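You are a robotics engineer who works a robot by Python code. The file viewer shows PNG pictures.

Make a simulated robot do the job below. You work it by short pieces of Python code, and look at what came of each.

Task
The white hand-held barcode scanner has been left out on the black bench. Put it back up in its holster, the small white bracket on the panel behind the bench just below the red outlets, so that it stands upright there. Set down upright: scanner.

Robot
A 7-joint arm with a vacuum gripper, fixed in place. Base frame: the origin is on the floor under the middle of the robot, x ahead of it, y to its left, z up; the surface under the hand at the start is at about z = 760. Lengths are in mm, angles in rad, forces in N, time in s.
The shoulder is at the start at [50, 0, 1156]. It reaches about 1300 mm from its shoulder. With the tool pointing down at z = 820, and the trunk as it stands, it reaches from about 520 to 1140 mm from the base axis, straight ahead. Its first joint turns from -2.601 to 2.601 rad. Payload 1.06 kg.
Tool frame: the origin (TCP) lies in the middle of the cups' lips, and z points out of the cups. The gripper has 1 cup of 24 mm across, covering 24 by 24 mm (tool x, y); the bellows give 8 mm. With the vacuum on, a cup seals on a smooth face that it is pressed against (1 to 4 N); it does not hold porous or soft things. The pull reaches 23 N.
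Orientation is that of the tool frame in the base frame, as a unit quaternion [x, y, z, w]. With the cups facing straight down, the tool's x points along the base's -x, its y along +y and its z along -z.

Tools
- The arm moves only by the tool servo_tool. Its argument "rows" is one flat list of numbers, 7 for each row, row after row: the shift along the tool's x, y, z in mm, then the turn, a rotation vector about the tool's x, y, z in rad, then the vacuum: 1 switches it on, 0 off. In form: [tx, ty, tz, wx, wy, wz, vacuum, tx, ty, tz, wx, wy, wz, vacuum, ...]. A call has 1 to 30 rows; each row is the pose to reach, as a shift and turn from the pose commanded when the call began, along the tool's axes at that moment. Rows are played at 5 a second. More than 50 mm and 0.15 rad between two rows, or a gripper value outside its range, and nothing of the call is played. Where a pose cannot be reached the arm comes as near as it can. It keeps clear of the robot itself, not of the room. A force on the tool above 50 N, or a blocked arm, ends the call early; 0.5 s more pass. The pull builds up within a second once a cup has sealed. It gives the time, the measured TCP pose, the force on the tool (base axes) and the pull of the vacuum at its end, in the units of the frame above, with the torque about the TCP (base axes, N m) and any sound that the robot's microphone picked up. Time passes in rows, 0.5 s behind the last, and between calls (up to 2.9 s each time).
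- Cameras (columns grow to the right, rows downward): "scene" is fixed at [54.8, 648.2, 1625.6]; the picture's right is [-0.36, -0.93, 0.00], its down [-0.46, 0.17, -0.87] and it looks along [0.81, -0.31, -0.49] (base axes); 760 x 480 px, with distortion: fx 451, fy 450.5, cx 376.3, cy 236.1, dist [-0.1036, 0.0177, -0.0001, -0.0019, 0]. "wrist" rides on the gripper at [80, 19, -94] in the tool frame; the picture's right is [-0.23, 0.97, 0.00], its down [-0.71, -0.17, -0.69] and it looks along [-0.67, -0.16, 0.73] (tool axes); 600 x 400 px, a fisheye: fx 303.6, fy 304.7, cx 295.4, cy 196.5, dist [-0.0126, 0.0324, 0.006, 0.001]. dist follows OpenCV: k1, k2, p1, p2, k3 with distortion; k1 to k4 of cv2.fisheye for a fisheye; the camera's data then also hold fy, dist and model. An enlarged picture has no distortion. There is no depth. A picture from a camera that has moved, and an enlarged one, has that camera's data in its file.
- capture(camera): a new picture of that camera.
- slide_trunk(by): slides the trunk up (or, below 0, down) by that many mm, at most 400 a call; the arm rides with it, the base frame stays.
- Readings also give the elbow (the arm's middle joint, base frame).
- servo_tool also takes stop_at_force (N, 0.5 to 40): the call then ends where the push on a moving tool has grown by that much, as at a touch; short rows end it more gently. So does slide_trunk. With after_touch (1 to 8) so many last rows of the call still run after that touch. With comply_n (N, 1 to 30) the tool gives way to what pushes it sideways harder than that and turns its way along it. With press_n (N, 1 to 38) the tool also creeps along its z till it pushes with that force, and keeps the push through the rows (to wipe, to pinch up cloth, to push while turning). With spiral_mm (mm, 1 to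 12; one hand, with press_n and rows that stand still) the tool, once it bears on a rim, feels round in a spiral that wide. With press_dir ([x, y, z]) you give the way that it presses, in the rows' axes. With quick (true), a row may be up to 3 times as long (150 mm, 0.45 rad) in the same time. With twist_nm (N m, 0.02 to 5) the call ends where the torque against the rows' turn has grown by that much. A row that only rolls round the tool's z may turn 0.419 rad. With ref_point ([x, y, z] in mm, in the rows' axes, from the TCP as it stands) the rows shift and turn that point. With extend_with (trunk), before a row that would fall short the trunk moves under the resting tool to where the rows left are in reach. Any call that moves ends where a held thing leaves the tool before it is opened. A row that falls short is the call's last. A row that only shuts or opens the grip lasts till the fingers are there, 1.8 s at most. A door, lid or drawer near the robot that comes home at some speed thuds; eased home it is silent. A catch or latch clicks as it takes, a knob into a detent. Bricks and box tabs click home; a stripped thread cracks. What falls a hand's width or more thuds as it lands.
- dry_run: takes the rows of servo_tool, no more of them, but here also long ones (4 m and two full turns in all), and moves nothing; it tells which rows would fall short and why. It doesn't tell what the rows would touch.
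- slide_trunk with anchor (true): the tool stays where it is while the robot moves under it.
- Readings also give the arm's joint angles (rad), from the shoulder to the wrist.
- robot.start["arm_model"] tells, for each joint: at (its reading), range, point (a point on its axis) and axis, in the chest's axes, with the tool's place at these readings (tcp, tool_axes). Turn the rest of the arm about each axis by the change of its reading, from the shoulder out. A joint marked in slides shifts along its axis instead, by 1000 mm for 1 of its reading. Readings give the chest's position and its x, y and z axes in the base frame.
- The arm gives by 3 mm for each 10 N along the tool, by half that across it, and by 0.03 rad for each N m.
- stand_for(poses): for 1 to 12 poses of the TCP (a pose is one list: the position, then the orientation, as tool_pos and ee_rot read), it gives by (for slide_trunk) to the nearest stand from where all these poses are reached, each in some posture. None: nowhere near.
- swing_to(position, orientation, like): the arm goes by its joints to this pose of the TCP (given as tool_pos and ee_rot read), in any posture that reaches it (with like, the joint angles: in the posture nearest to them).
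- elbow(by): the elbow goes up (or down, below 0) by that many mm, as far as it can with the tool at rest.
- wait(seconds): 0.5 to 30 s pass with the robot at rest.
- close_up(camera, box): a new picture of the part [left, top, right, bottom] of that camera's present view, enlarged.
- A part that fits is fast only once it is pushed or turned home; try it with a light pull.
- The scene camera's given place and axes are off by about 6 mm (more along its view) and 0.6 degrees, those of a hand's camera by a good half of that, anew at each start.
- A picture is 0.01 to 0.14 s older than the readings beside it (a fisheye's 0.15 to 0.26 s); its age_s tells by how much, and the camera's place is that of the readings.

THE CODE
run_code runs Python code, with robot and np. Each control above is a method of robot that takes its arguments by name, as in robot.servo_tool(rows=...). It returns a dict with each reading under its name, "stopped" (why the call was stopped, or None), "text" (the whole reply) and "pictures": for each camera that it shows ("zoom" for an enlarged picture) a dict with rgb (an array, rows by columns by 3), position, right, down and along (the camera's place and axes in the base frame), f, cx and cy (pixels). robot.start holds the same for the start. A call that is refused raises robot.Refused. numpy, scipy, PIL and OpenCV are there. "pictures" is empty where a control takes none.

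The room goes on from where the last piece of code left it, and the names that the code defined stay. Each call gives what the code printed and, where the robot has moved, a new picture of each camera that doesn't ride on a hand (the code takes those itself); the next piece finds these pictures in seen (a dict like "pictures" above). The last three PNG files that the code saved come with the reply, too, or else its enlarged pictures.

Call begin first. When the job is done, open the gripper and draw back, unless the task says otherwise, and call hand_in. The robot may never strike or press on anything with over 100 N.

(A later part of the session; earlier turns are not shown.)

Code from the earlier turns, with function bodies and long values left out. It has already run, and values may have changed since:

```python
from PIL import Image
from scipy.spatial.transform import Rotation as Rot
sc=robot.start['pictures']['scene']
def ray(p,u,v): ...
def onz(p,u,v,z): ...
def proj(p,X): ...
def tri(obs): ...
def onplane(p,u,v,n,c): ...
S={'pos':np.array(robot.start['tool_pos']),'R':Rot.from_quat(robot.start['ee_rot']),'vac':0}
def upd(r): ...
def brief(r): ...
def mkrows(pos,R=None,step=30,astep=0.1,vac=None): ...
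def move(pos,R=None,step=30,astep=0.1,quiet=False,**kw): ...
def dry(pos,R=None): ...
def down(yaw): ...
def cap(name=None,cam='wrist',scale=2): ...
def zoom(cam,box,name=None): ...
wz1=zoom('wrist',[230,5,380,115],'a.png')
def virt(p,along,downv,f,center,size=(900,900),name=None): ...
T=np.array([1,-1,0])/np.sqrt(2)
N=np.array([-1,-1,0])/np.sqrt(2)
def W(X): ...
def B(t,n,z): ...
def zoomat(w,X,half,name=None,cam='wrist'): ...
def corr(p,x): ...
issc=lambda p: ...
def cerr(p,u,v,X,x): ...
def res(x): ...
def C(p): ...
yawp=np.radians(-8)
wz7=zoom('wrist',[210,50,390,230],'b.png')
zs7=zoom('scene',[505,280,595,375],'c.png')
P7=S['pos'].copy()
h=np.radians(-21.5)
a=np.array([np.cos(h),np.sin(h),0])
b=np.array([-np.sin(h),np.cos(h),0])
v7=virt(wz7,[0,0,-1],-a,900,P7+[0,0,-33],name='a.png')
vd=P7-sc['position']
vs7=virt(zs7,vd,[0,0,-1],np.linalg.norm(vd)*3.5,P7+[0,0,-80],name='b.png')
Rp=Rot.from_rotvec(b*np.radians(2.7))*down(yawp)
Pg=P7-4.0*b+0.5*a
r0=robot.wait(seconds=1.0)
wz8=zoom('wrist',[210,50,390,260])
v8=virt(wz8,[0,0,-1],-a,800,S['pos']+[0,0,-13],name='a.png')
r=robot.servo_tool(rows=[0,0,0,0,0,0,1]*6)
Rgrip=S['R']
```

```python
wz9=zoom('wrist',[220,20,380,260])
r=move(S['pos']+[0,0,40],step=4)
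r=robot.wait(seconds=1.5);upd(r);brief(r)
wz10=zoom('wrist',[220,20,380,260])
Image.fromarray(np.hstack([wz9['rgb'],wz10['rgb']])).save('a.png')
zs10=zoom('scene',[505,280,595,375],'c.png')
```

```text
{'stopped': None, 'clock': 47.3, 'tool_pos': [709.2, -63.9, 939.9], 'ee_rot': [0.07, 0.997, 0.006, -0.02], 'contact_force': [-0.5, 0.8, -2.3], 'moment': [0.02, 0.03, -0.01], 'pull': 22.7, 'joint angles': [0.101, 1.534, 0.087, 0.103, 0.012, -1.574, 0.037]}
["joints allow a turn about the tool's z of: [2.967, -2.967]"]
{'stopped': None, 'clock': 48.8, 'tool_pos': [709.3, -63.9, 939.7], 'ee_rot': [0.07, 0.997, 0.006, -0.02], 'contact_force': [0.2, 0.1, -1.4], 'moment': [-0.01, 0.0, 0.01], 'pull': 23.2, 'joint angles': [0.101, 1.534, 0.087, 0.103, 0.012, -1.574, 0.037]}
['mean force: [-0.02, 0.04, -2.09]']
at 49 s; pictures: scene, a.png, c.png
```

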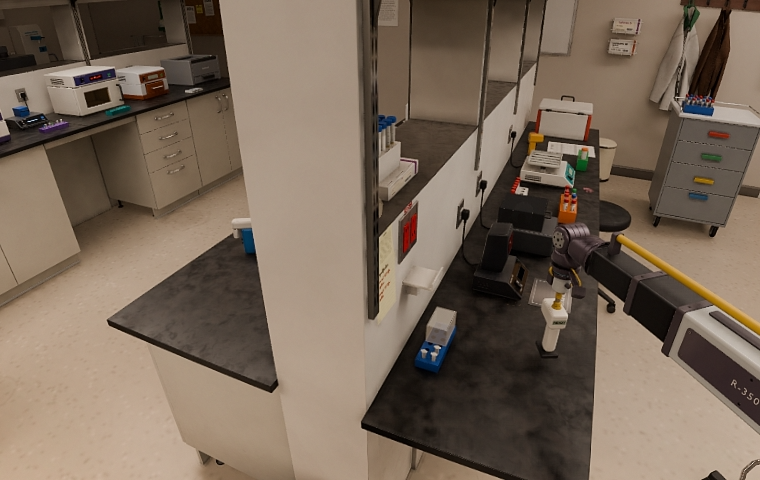

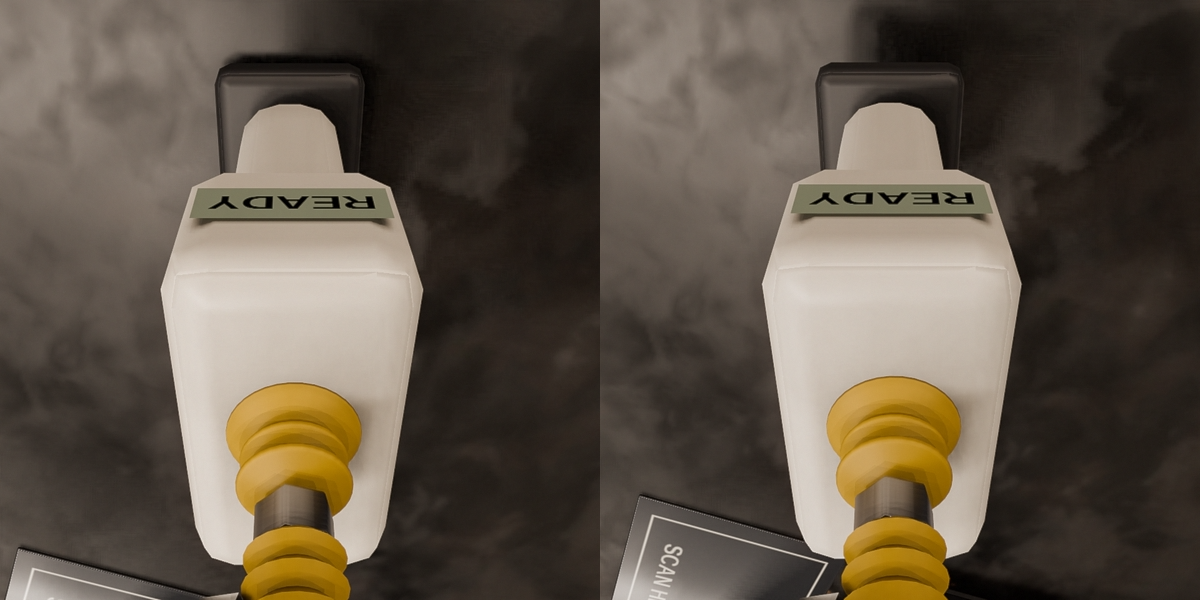

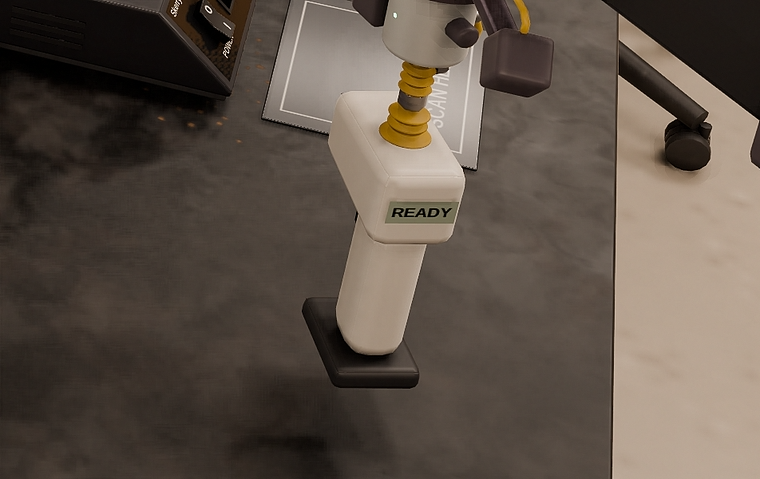

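```python
Rpl=Rot.from_euler('z',np.radians(-23.5))*Rgrip
move([S['pos'][0],S['pos'][1],1180],step=15,quiet=True)
dry(B(8,105,1180),Rpl)
move(B(8,105,1180),Rpl,step=14,astep=0.04)
r=robot.wait(seconds=1.0);upd(r);brief(r);print(W(S['pos']))
w11=cap('a.png')
zs11=zoom('scene',[380,170,500,310],'c.png')
```

```text
every row is in reach
{'stopped': None, 'clock': 56.8, 'tool_pos': [819.2, 165.1, 1179.2], 'ee_rot': [0.271, 0.962, 0.01, -0.019], 'contact_force': [-0.9, 0.0, -1.9], 'moment': [0.01, -0.01, 0.02], 'pull': 22.6, 'joint angles': [-0.202, 1.838, 0.164, 0.178, 0.038, -1.864, 0.763]}
["joints allow a turn about the tool's z of: [2.094, -3.665]"]
{'stopped': None, 'clock': 57.8, 'tool_pos': [819.4, 165.2, 1179.4], 'ee_rot': [0.271, 0.962, 0.01, -0.019], 'contact_force': [0.2, 0.4, -2.3], 'moment': [0.0, 0.03, -0.02], 'pull': 22.6, 'joint angles': [-0.202, 1.838, 0.164, 0.178, 0.038, -1.864, 0.763]}
['mean force: [0.1, 0.08, -2.21]']
[   7.92   104.935 1179.4  ]
at 58 s; pictures: scene, a.png, c.png
```

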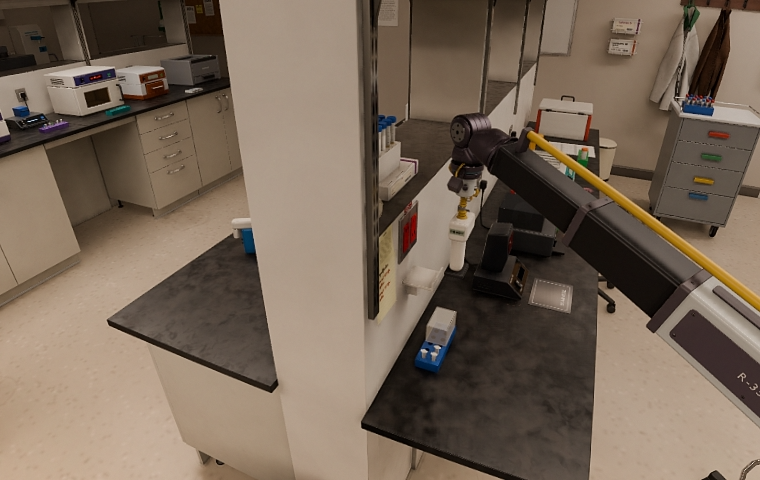

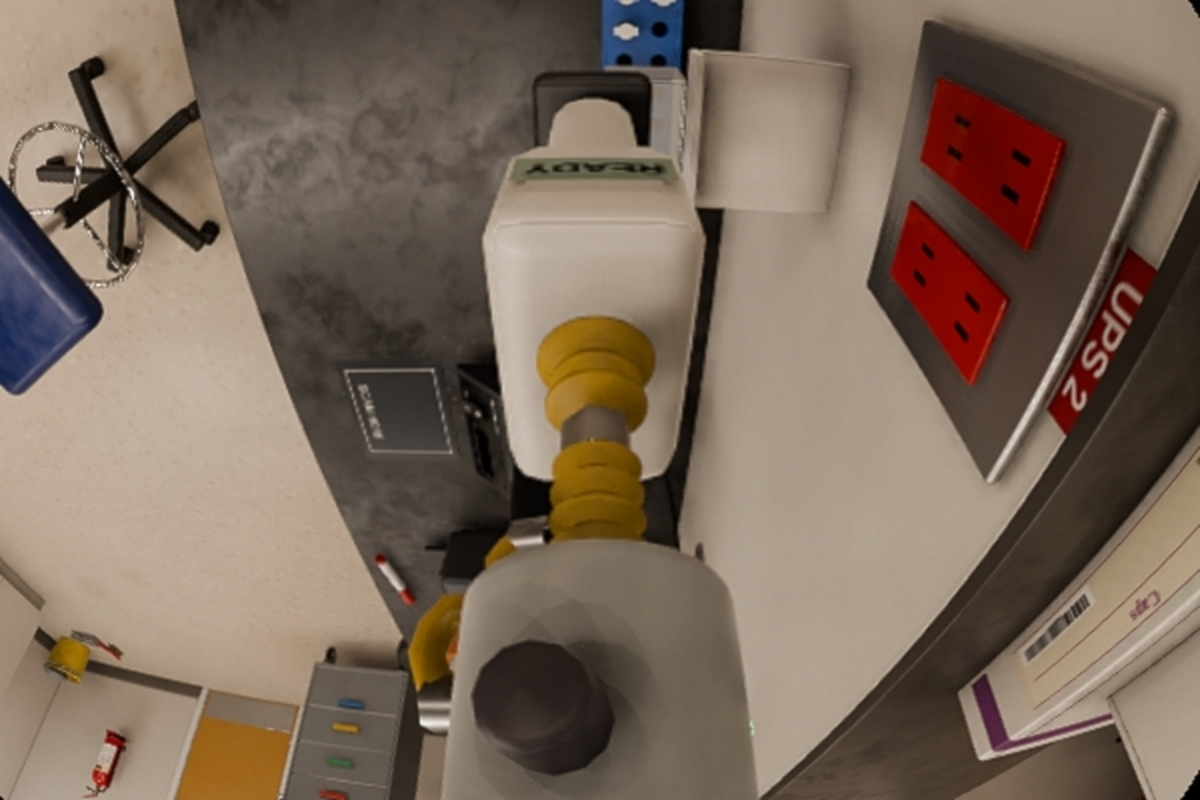

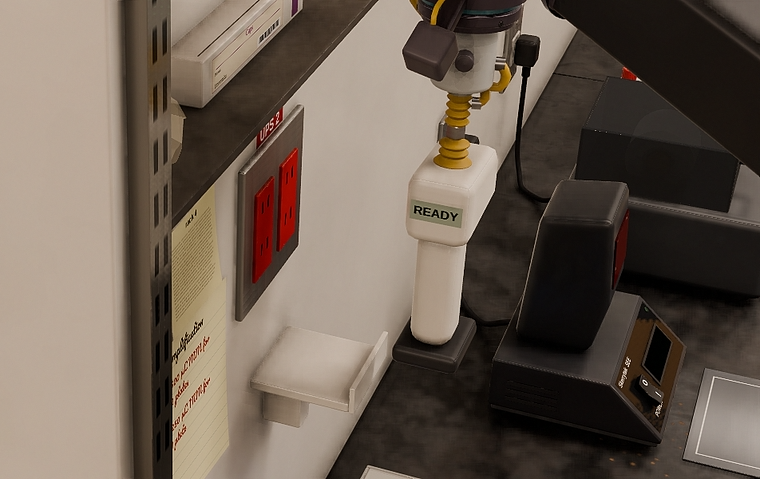

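```python
for n,(u,v) in dict(boxbot=(958,692),boxbot2=(1190,455),ledge=(762,795),ledge2=(1100,345)).items(): print(n,W(onz(w11,u/2,v/2,1197)))
for n,(u,v) in dict(E=(850,65),F=(828,212)).items(): print(n,W(onz(w11,u/2,v/2,1001)))
move(B(8,50,1175),Rpl,step=5,stop_at_force=4)
r=robot.wait(seconds=1.0);upd(r);brief(r);print(W(S['pos']))
w12=cap()
wz12=zoom('wrist',[240,5,400,135])
v12=virt(wz12,[0,0,-1],-T,1800,B(0,30,1001),name='a.png')
print({k:v for k,v in v12.items() if k!='rgb'})
zs12=zoom('scene',[370,110,490,310],'c.png')
Image.fromarray(w12['rgb']).resize((1200,800),Image.LANCZOS).save('b.png')
```

```text
boxbot [ 185.386  -70.064 1197.   ]
boxbot2 [  23.522  -75.185 1197.   ]
ledge [ 362.411  -13.94  1197.   ]
ledge2 [ -14.055   -4.68  1197.   ]
E [ -31.838  -15.043 1001.   ]
F [  45.45   -17.144 1001.   ]
{'stopped': None, 'clock': 60.6, 'tool_pos': [858.7, 205.7, 1175.6], 'ee_rot': [0.271, 0.962, 0.01, -0.019], 'contact_force': [0.4, 0.6, -2.5], 'moment': [0.03, 0.03, -0.03], 'pull': 22.5, 'joint angles': [-0.239, 1.819, 0.187, 0.199, 0.038, -1.843, 0.798]}
["joints allow a turn about the tool's z of: [2.094, -3.665]"]
{'stopped': None, 'clock': 61.6, 'tool_pos': [858.9, 206.8, 1174.6], 'ee_rot': [0.271, 0.962, 0.01, -0.019], 'contact_force': [-0.2, -0.1, -1.1], 'moment': [-0.02, 0.02, -0.01], 'pull': 22.9, 'joint angles': [-0.239, 1.819, 0.185, 0.199, 0.038, -1.843, 0.798]}
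['mean force: [0.23, 0.21, -2.07]']
[   6.435   47.588 1174.6  ]
{'position': array([ 803.4,  259.7, 1273.7]), 'right': array([-0.707, -0.707, -0.   ]), 'down': array([-0.707,  0.707,  0.   ]), 'along': array([ 0.,  0., -1.]), 'f': 1800, 'cx': np.float64(578.2294653791402), 'cy': np.float64(913.469989252965)}
at 62 s; pictures: scene, a.png, c.png, b.png
```

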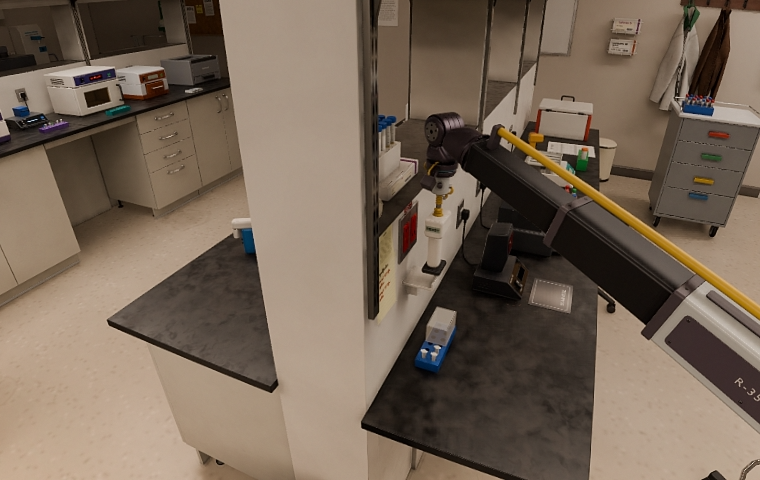

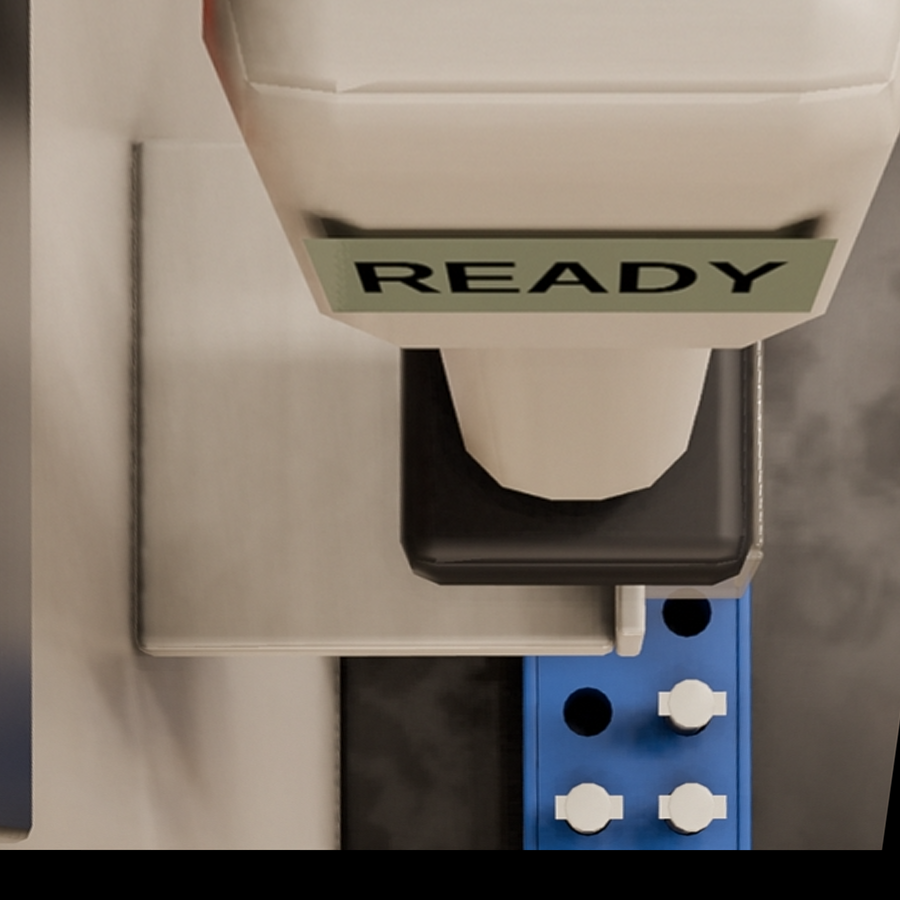

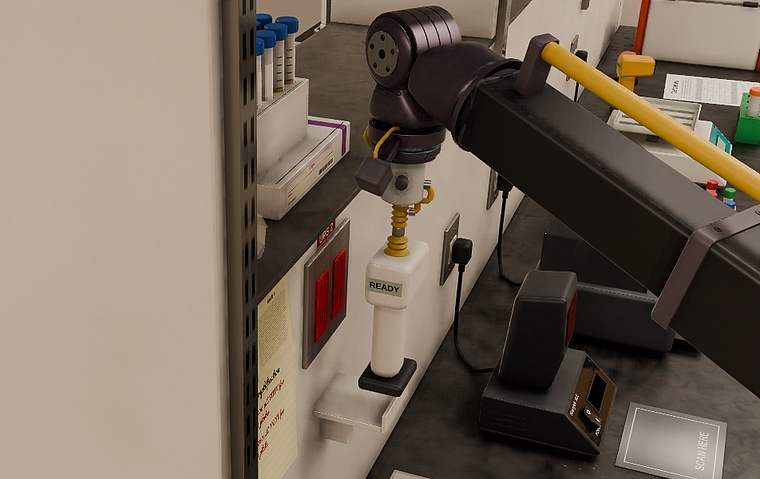

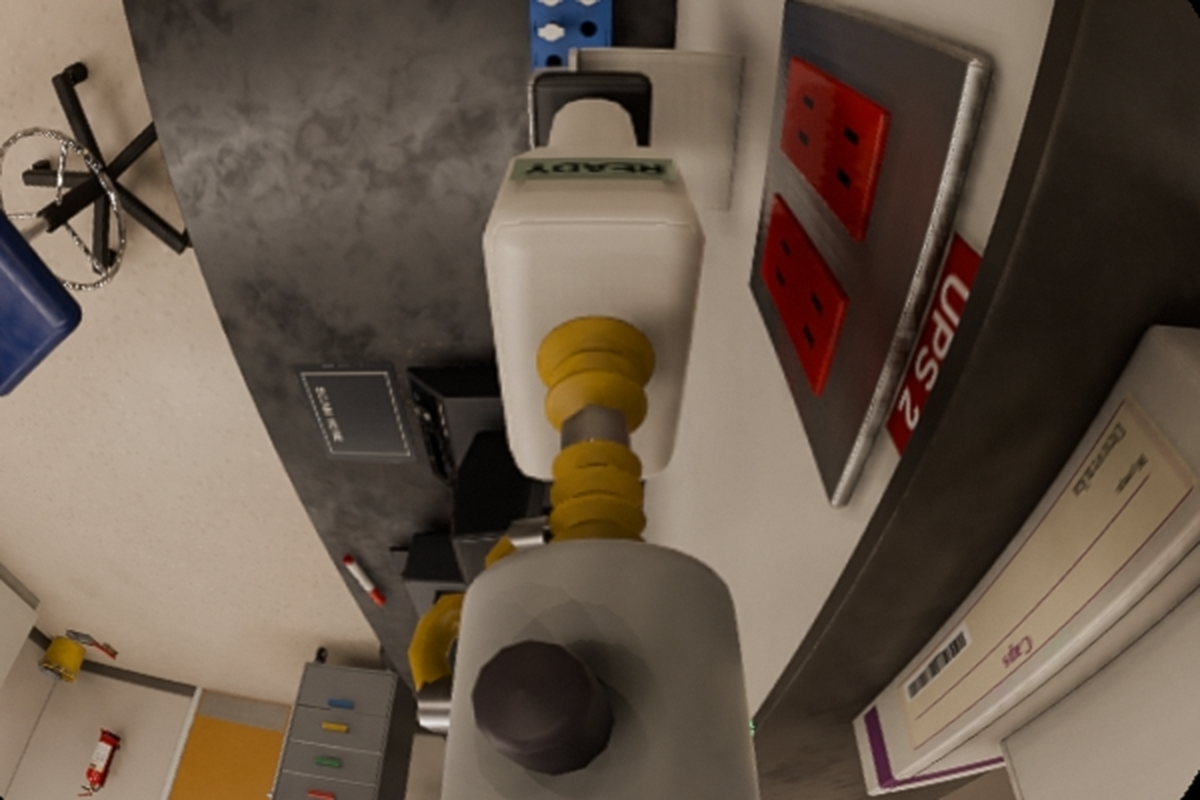

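```python
move(B(11,22,1168),Rpl,step=3,stop_at_force=3)
r=robot.wait(seconds=1.0);upd(r);brief(r);print(W(S['pos']))
w13=cap('b.png')
wz13=zoom('wrist',[220,5,380,135])
v13=virt(wz13,[0,0,-1],-T,1800,B(0,20,1001),name='a.png')
print({k:v for k,v in v13.items() if k!='rgb'},W(v13['position']))
zs13=zoom('scene',[380,180,470,305],'c.png')
```

```text
{'stopped': None, 'clock': 63.8, 'tool_pos': [878.7, 219.3, 1169.1], 'ee_rot': [0.271, 0.962, 0.01, -0.019], 'contact_force': [-1.1, 0.3, -1.5], 'moment': [0.02, -0.04, -0.01], 'pull': 22.9, 'joint angles': [-0.25, 1.805, 0.197, 0.209, 0.04, -1.829, 0.808]}
["joints allow a turn about the tool's z of: [2.094, -3.665]"]
{'stopped': None, 'clock': 64.8, 'tool_pos': [878.4, 219.0, 1169.0], 'ee_rot': [0.271, 0.962, 0.01, -0.019], 'contact_force': [0.2, -0.1, -1.3], 'moment': [0.01, 0.0, 0.0], 'pull': 22.6, 'joint angles': [-0.25, 1.805, 0.197, 0.209, 0.04, -1.829, 0.808]}
['mean force: [-0.06, 0.25, -2.15]']
[  11.597   25.173 1169.   ]
{'position': array([ 824.2,  274.2, 1267.6]), 'right': array([-0.707, -0.707, -0.   ]), 'down': array([-0.707,  0.707,  0.   ]), 'along': array([ 0.,  0., -1.]), 'f': 1800, 'cx': np.float64(480.15232682782494), 'cy': np.float64(893.9972812101577)} [ -65.761   24.466 1267.6  ]
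at 65 s; pictures: scene, b.png, a.png, c.png
```

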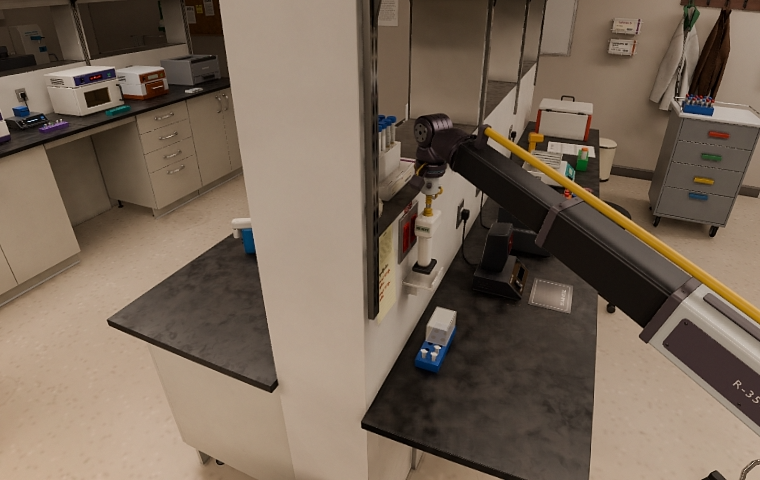

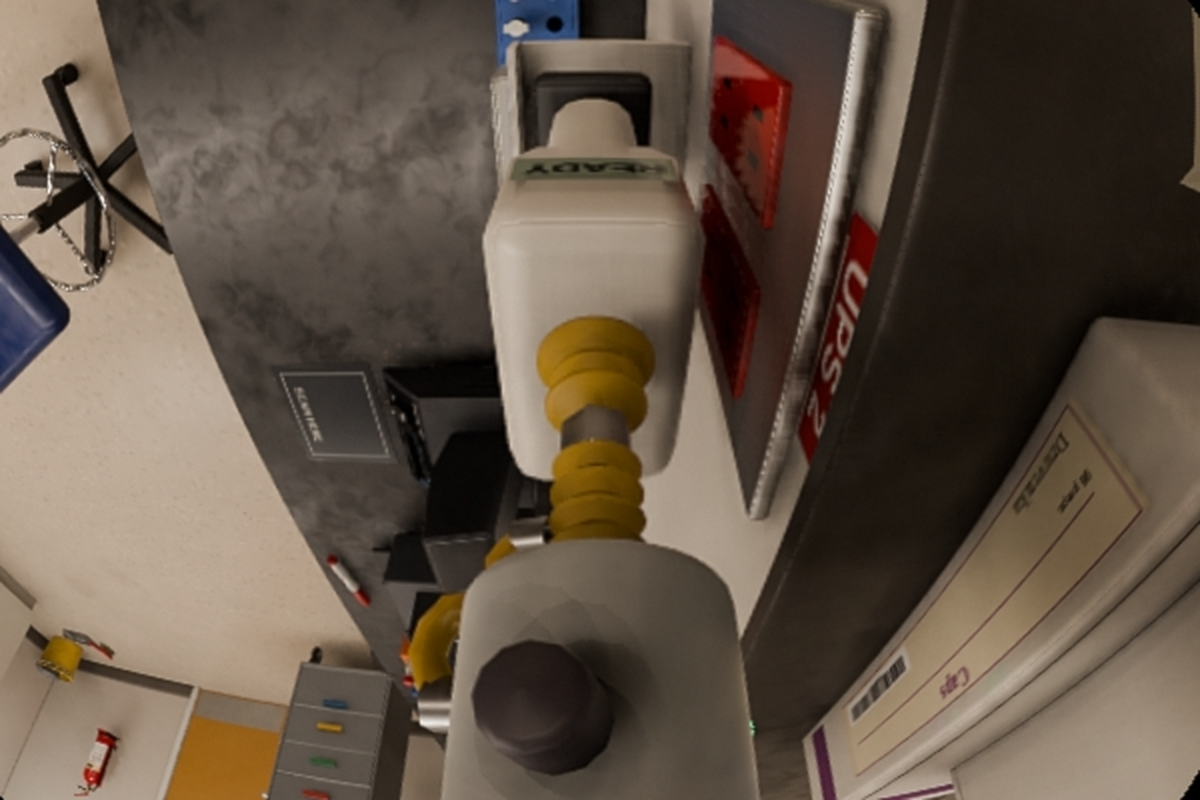

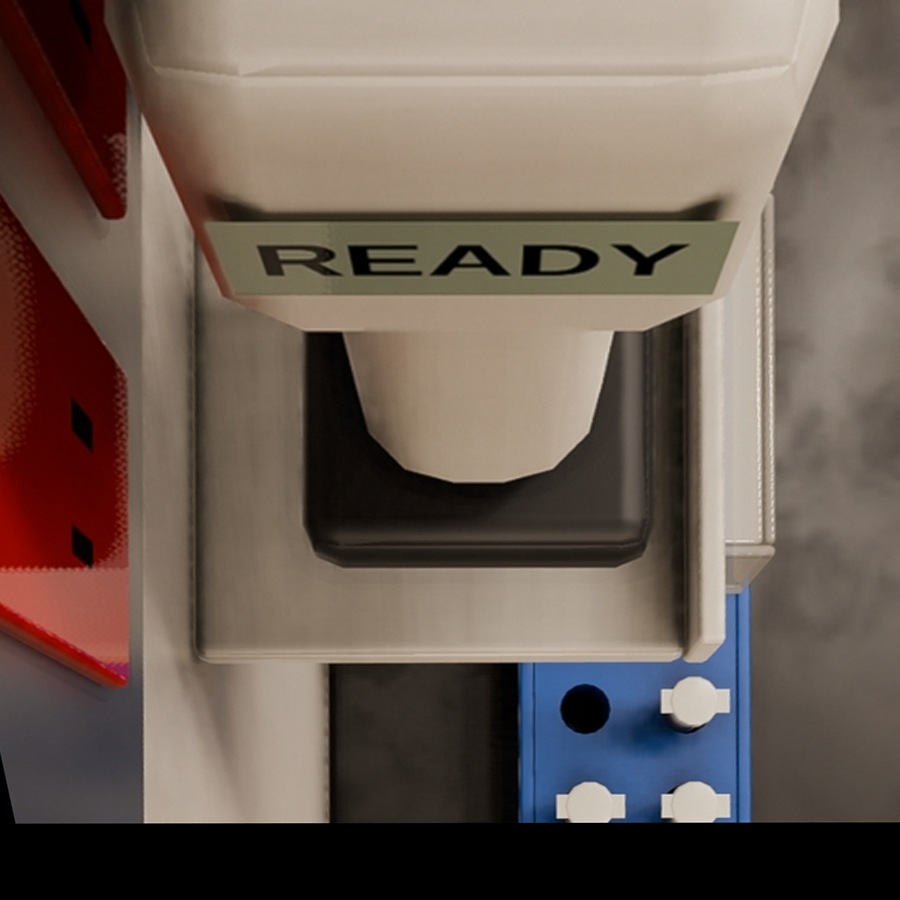

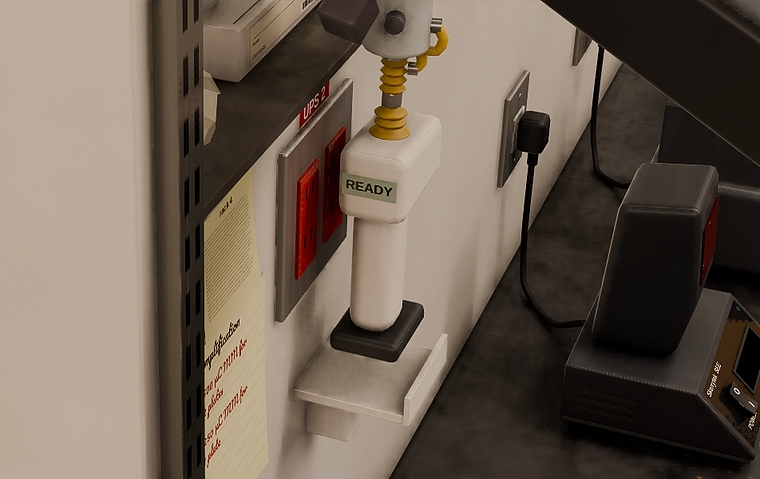

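```python
move(S['pos']-2*N+[0,0,-14],step=2,stop_at_force=3)
r=move(S['pos']+[0,0,-25],step=1,stop_at_force=3)
r=robot.wait(seconds=1.5);upd(r);brief(r);print(W(S['pos']))
wz14=zoom('wrist',[220,5,380,135])
v14=virt(wz14,[0,0,-1],-T,1800,B(0,20,1001),name='a.png')
zs14=zoom('scene',[380,195,470,305],'c.png')
```

```text
{'stopped': None, 'clock': 66.7, 'tool_pos': [882.4, 219.7, 1154.2], 'ee_rot': [0.271, 0.962, 0.01, -0.019], 'contact_force': [0.5, 0.0, -2.0], 'moment': [0.0, 0.0, 0.0], 'pull': 22.9, 'joint angles': [-0.251, 1.789, 0.195, 0.209, 0.038, -1.812, 0.808]}
["joints allow a turn about the tool's z of: [2.094, -3.665]"]
{'stopped': "stopped in row 19: the force on the tool changed by as much as was asked; the commanded pose now lies on the row's line, as far along as the tool got", 'clock': 71.0, 'tool_pos': [881.0, 220.3, 1140.3], 'ee_rot': [0.271, 0.962, 0.01, -0.019], 'contact_force': [-0.1, 0.5, -2.5], 'moment': [0.0, 0.01, -0.02], 'pull': 22.7, 'joint angles': [-0.251, 1.772, 0.194, 0.208, 0.038, -1.796, 0.808]}
["joints allow a turn about the tool's z of: [2.094, -3.665]", "stopped in row 19: the force on the tool changed by as much as was asked; the commanded pose now lies on the row's line, as far along as the tool got"]
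{'stopped': None, 'clock': 72.5, 'tool_pos': [881.1, 220.3, 1140.4], 'ee_rot': [0.271, 0.962, 0.01, -0.019], 'contact_force': [0.1, 1.3, -2.1], 'moment': [0.0, 0.01, -0.02], 'pull': 23.4, 'joint angles': [-0.251, 1.772, 0.194, 0.208, 0.038, -1.796, 0.808]}
['mean force: [-0.2, 0.2, -1.96]']
[  12.587   22.345 1140.4  ]
at 72 s; pictures: scene, a.png, c.png
```

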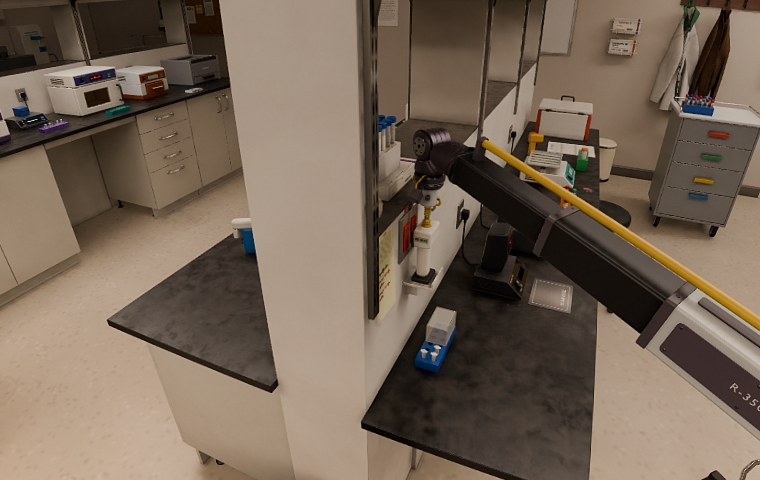

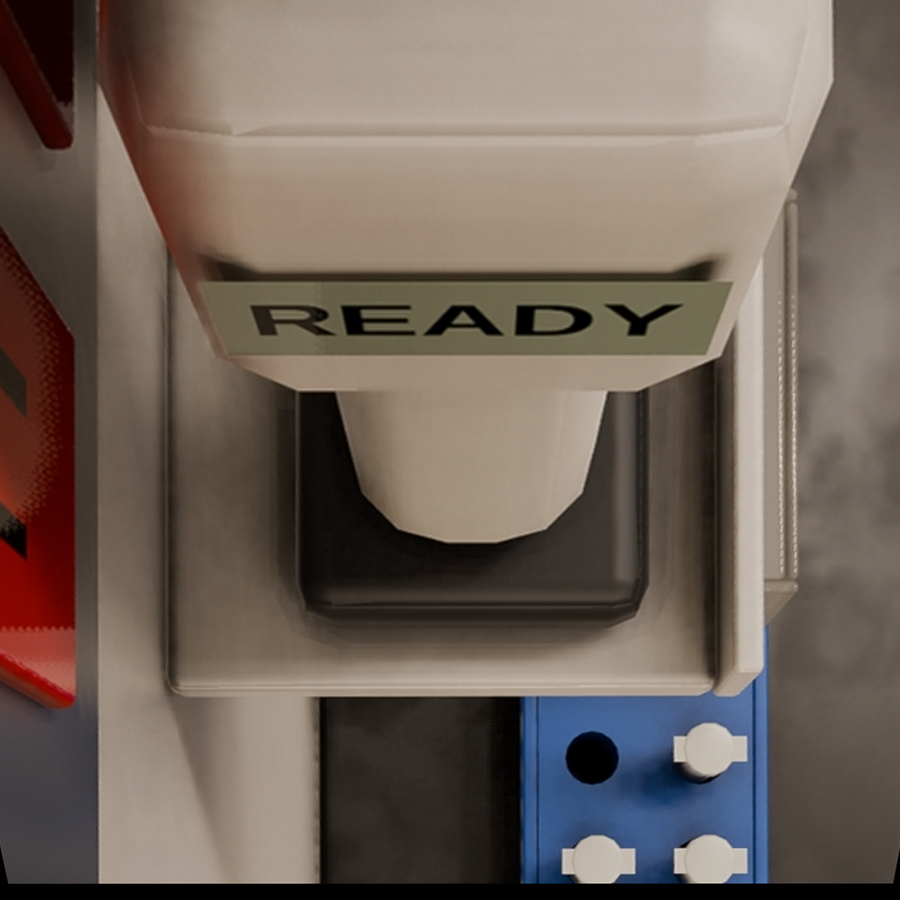

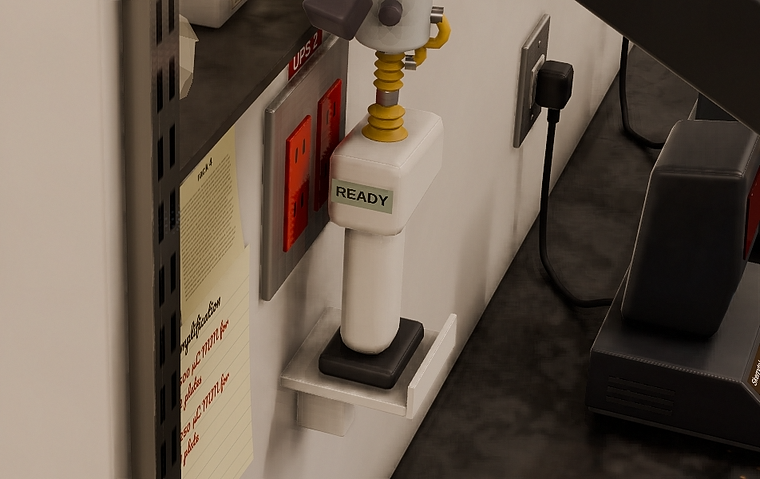

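```python
import re
def mf(r): return np.array(eval(re.search(r'mean force: (\[.*?\])',r['text']).group(1)))
for i in range(8):
    d=S['R'].inv().apply([0,0,-0.7])
    r=robot.servo_tool(rows=[float(x) for x in list(d)+[0,0,0,1]]);upd(r)
    r=robot.wait(seconds=1.0);upd(r);f=mf(r);print(W(S['pos']),f,r['moment'])
    if f[2]>0.0: break
wz15=zoom('wrist',[220,5,380,135])
v15=virt(wz15,[0,0,-1],-T,1800,B(0,20,1001),name='a.png')
zs15=zoom('scene',[380,195,470,305],'c.png')
```

```text
[  12.445   22.345 1140.2  ] [-0.34  0.04 -0.47] [0.0, 0.01, 0.03]
[  12.374   22.557 1139.8  ] [ 0.42 -0.06  2.02] [-0.02, 0.02, 0.01]
at 75 s; pictures: scene, a.png, c.png
```

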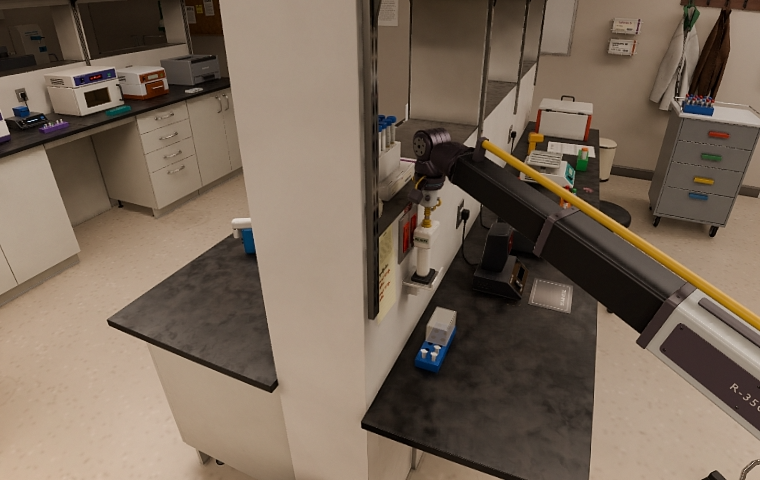

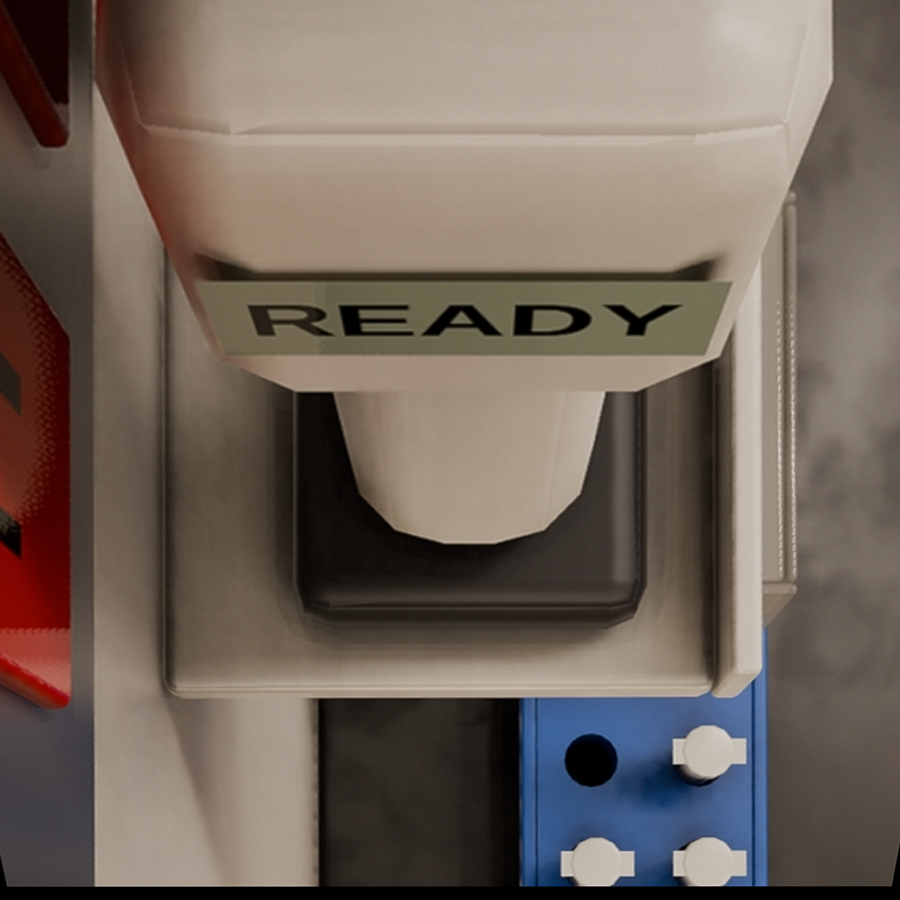

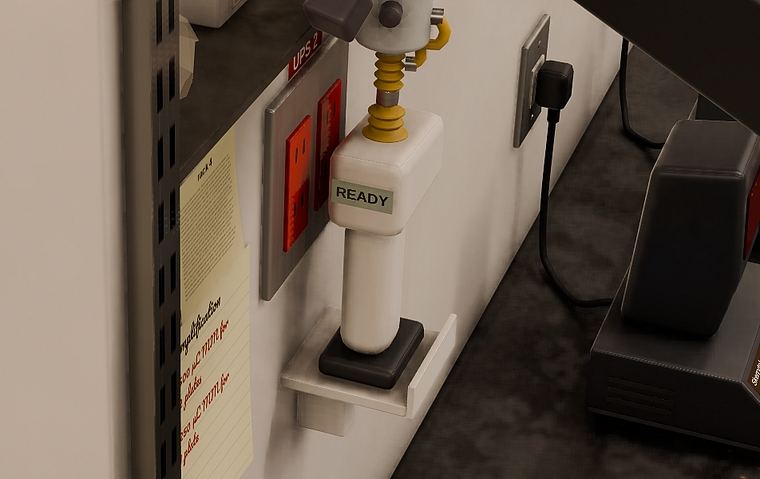

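```python
S['vac']=0
r=robot.servo_tool(rows=[0,0,0,0,0,0,0]*8);upd(r);brief(r)
if r['pull']<1:
    move(S['pos']+[0,0,12],step=1.5)
    move(S['pos']+[0,0,25],step=5)
w16=cap('a.png')
zs16=zoom('scene',[380,195,470,305],'c.png')
```

```text
{'stopped': None, 'clock': 77.2, 'tool_pos': [881.5, 221.0, 1138.1], 'ee_rot': [0.271, 0.962, 0.011, -0.019], 'contact_force': [-0.4, -0.5, 0.6], 'moment': [0.0, 0.03, -0.01], 'pull': 0.0, 'joint angles': [-0.251, 1.77, 0.194, 0.208, 0.038, -1.794, 0.808]}
['mean force: [0.24, -0.02, 0.85]', "joints allow a turn about the tool's z of: [2.094, -3.665]"]
{'stopped': None, 'clock': 79.3, 'tool_pos': [882.0, 220.8, 1150.6], 'ee_rot': [0.271, 0.962, 0.011, -0.019], 'contact_force': [0.6, -0.6, -0.2], 'moment': [-0.03, 0.0, 0.0], 'pull': 0.1, 'joint angles': [-0.251, 1.784, 0.195, 0.209, 0.038, -1.806, 0.808]}
["joints allow a turn about the tool's z of: [2.094, -3.665]"]
{'stopped': None, 'clock': 80.8, 'tool_pos': [880.7, 221.0, 1175.6], 'ee_rot': [0.271, 0.962, 0.011, -0.019], 'contact_force': [0.2, 0.7, 0.1], 'moment': [-0.02, 0.04, 0.04], 'pull': 0.1, 'joint angles': [-0.251, 1.812, 0.199, 0.211, 0.04, -1.834, 0.81]}
["joints allow a turn about the tool's z of: [2.094, -3.665]"]
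at 81 s; pictures: scene, a.png, c.png
```

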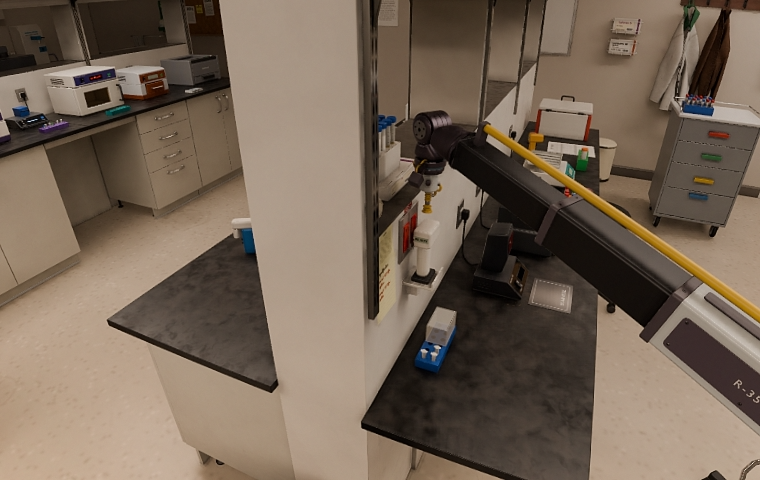

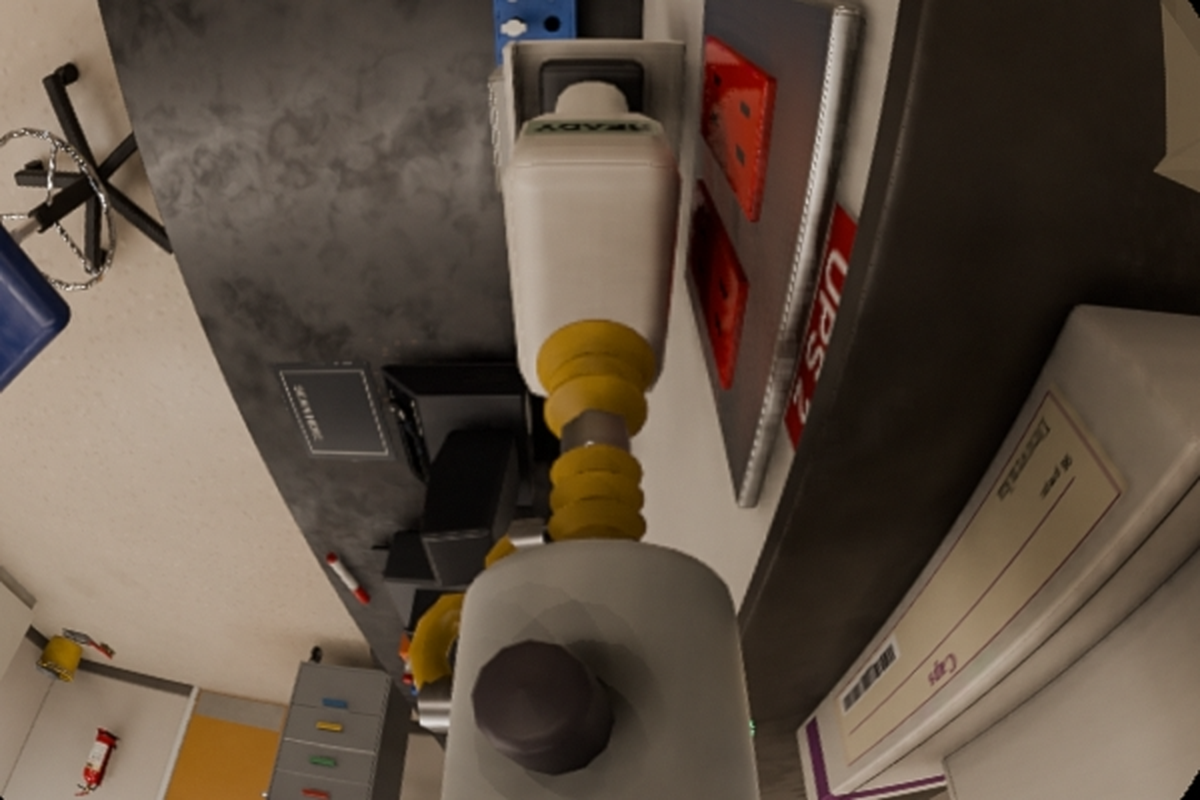

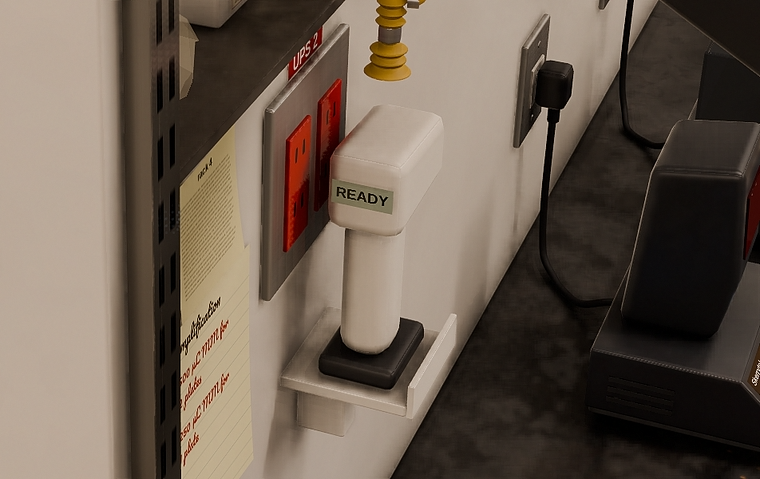

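```python
move(B(12,120,1210),step=15,quiet=True)
move(B(60,250,1220),down(np.radians(35)),step=20)
r=robot.wait(seconds=5);upd(r);brief(r)
w17=cap()
wz17=zoomat(w17,B(10,22,1075),85)
virt(wz17,-N,[0,0,-1],1100,B(10,22,1075),size=(700,700),name='a.png')
s17=cap(cam='scene')
Image.fromarray(np.hstack([sc['rgb'][80:420,340:640],s17['rgb'][80:420,340:640]])).resize((1500,850),Image.LANCZOS).save('b.png')
zs17=zoom('scene',[380,195,470,305],'c.png')
```

```text
{'stopped': None, 'clock': 85.5, 'tool_pos': [753.6, 26.4, 1222.1], 'ee_rot': [-0.299, 0.954, 0.0, 0.003], 'contact_force': [0.7, -0.8, -0.5], 'moment': [0.02, 0.01, 0.02], 'pull': 0.1, 'joint angles': [-0.037, 1.922, 0.129, 0.141, 0.002, -1.916, -0.571]}
["joints allow a turn about the tool's z of: [3.491, -2.443]"]
{'stopped': None, 'clock': 90.5, 'tool_pos': [753.6, 26.6, 1222.2], 'ee_rot': [-0.298, 0.955, 0.0, 0.003], 'contact_force': [-0.3, -0.6, 0.1], 'moment': [-0.01, -0.03, 0.0], 'pull': 0.0, 'joint angles': [-0.038, 1.922, 0.129, 0.141, 0.002, -1.916, -0.567]}
['mean force: [-0.02, -0.03, -0.08]']
at 91 s; pictures: scene, a.png, b.png, c.png
```

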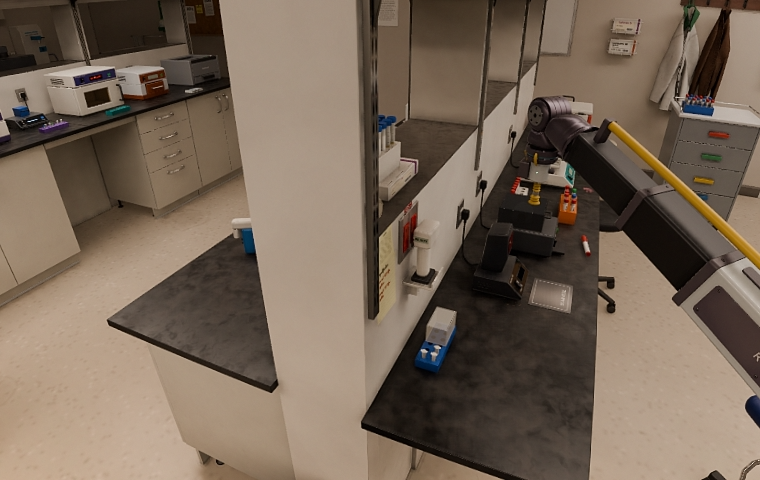

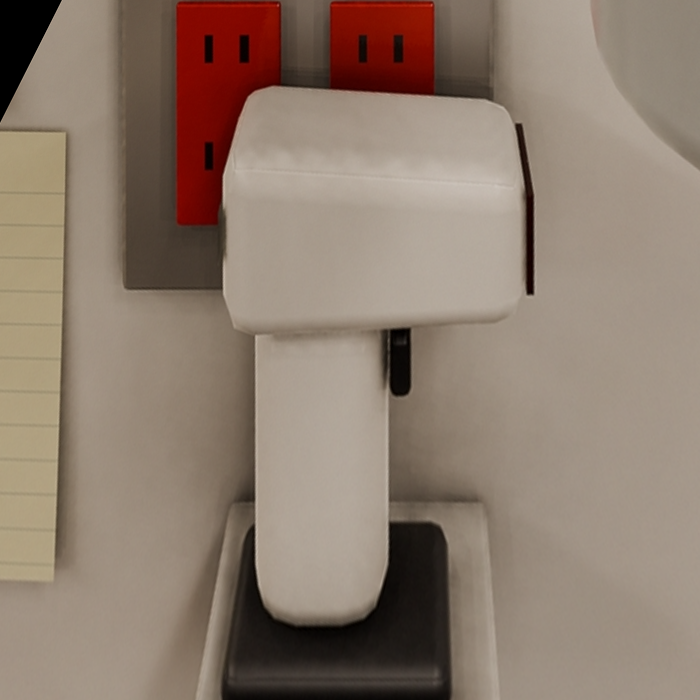

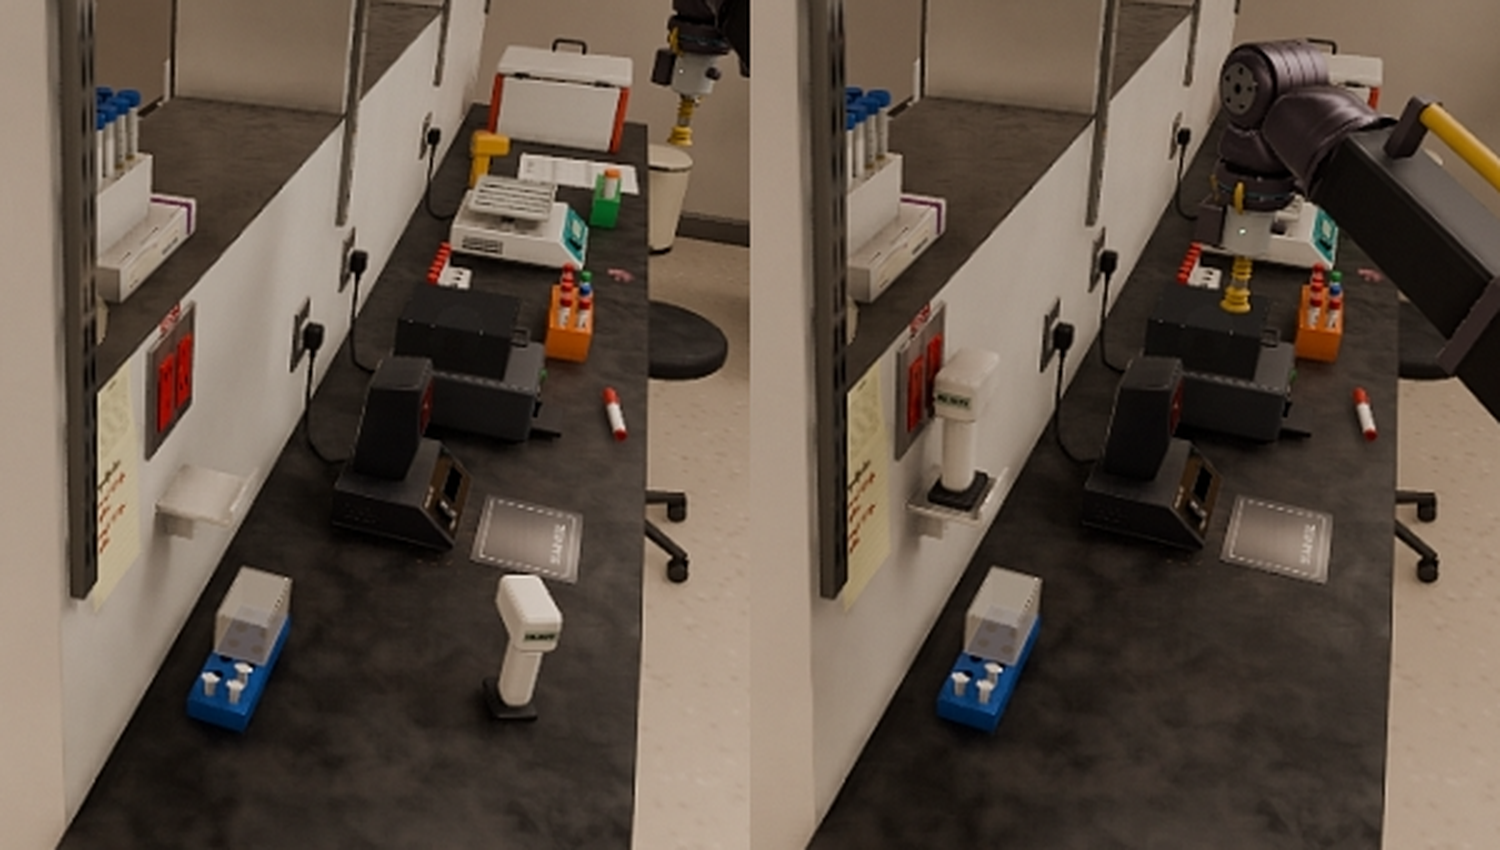

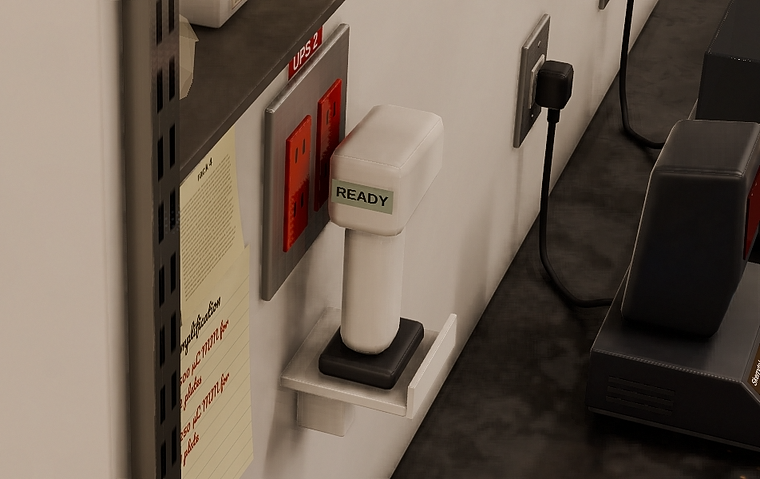

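Request:
hand_in()

```text
Handed in.
```

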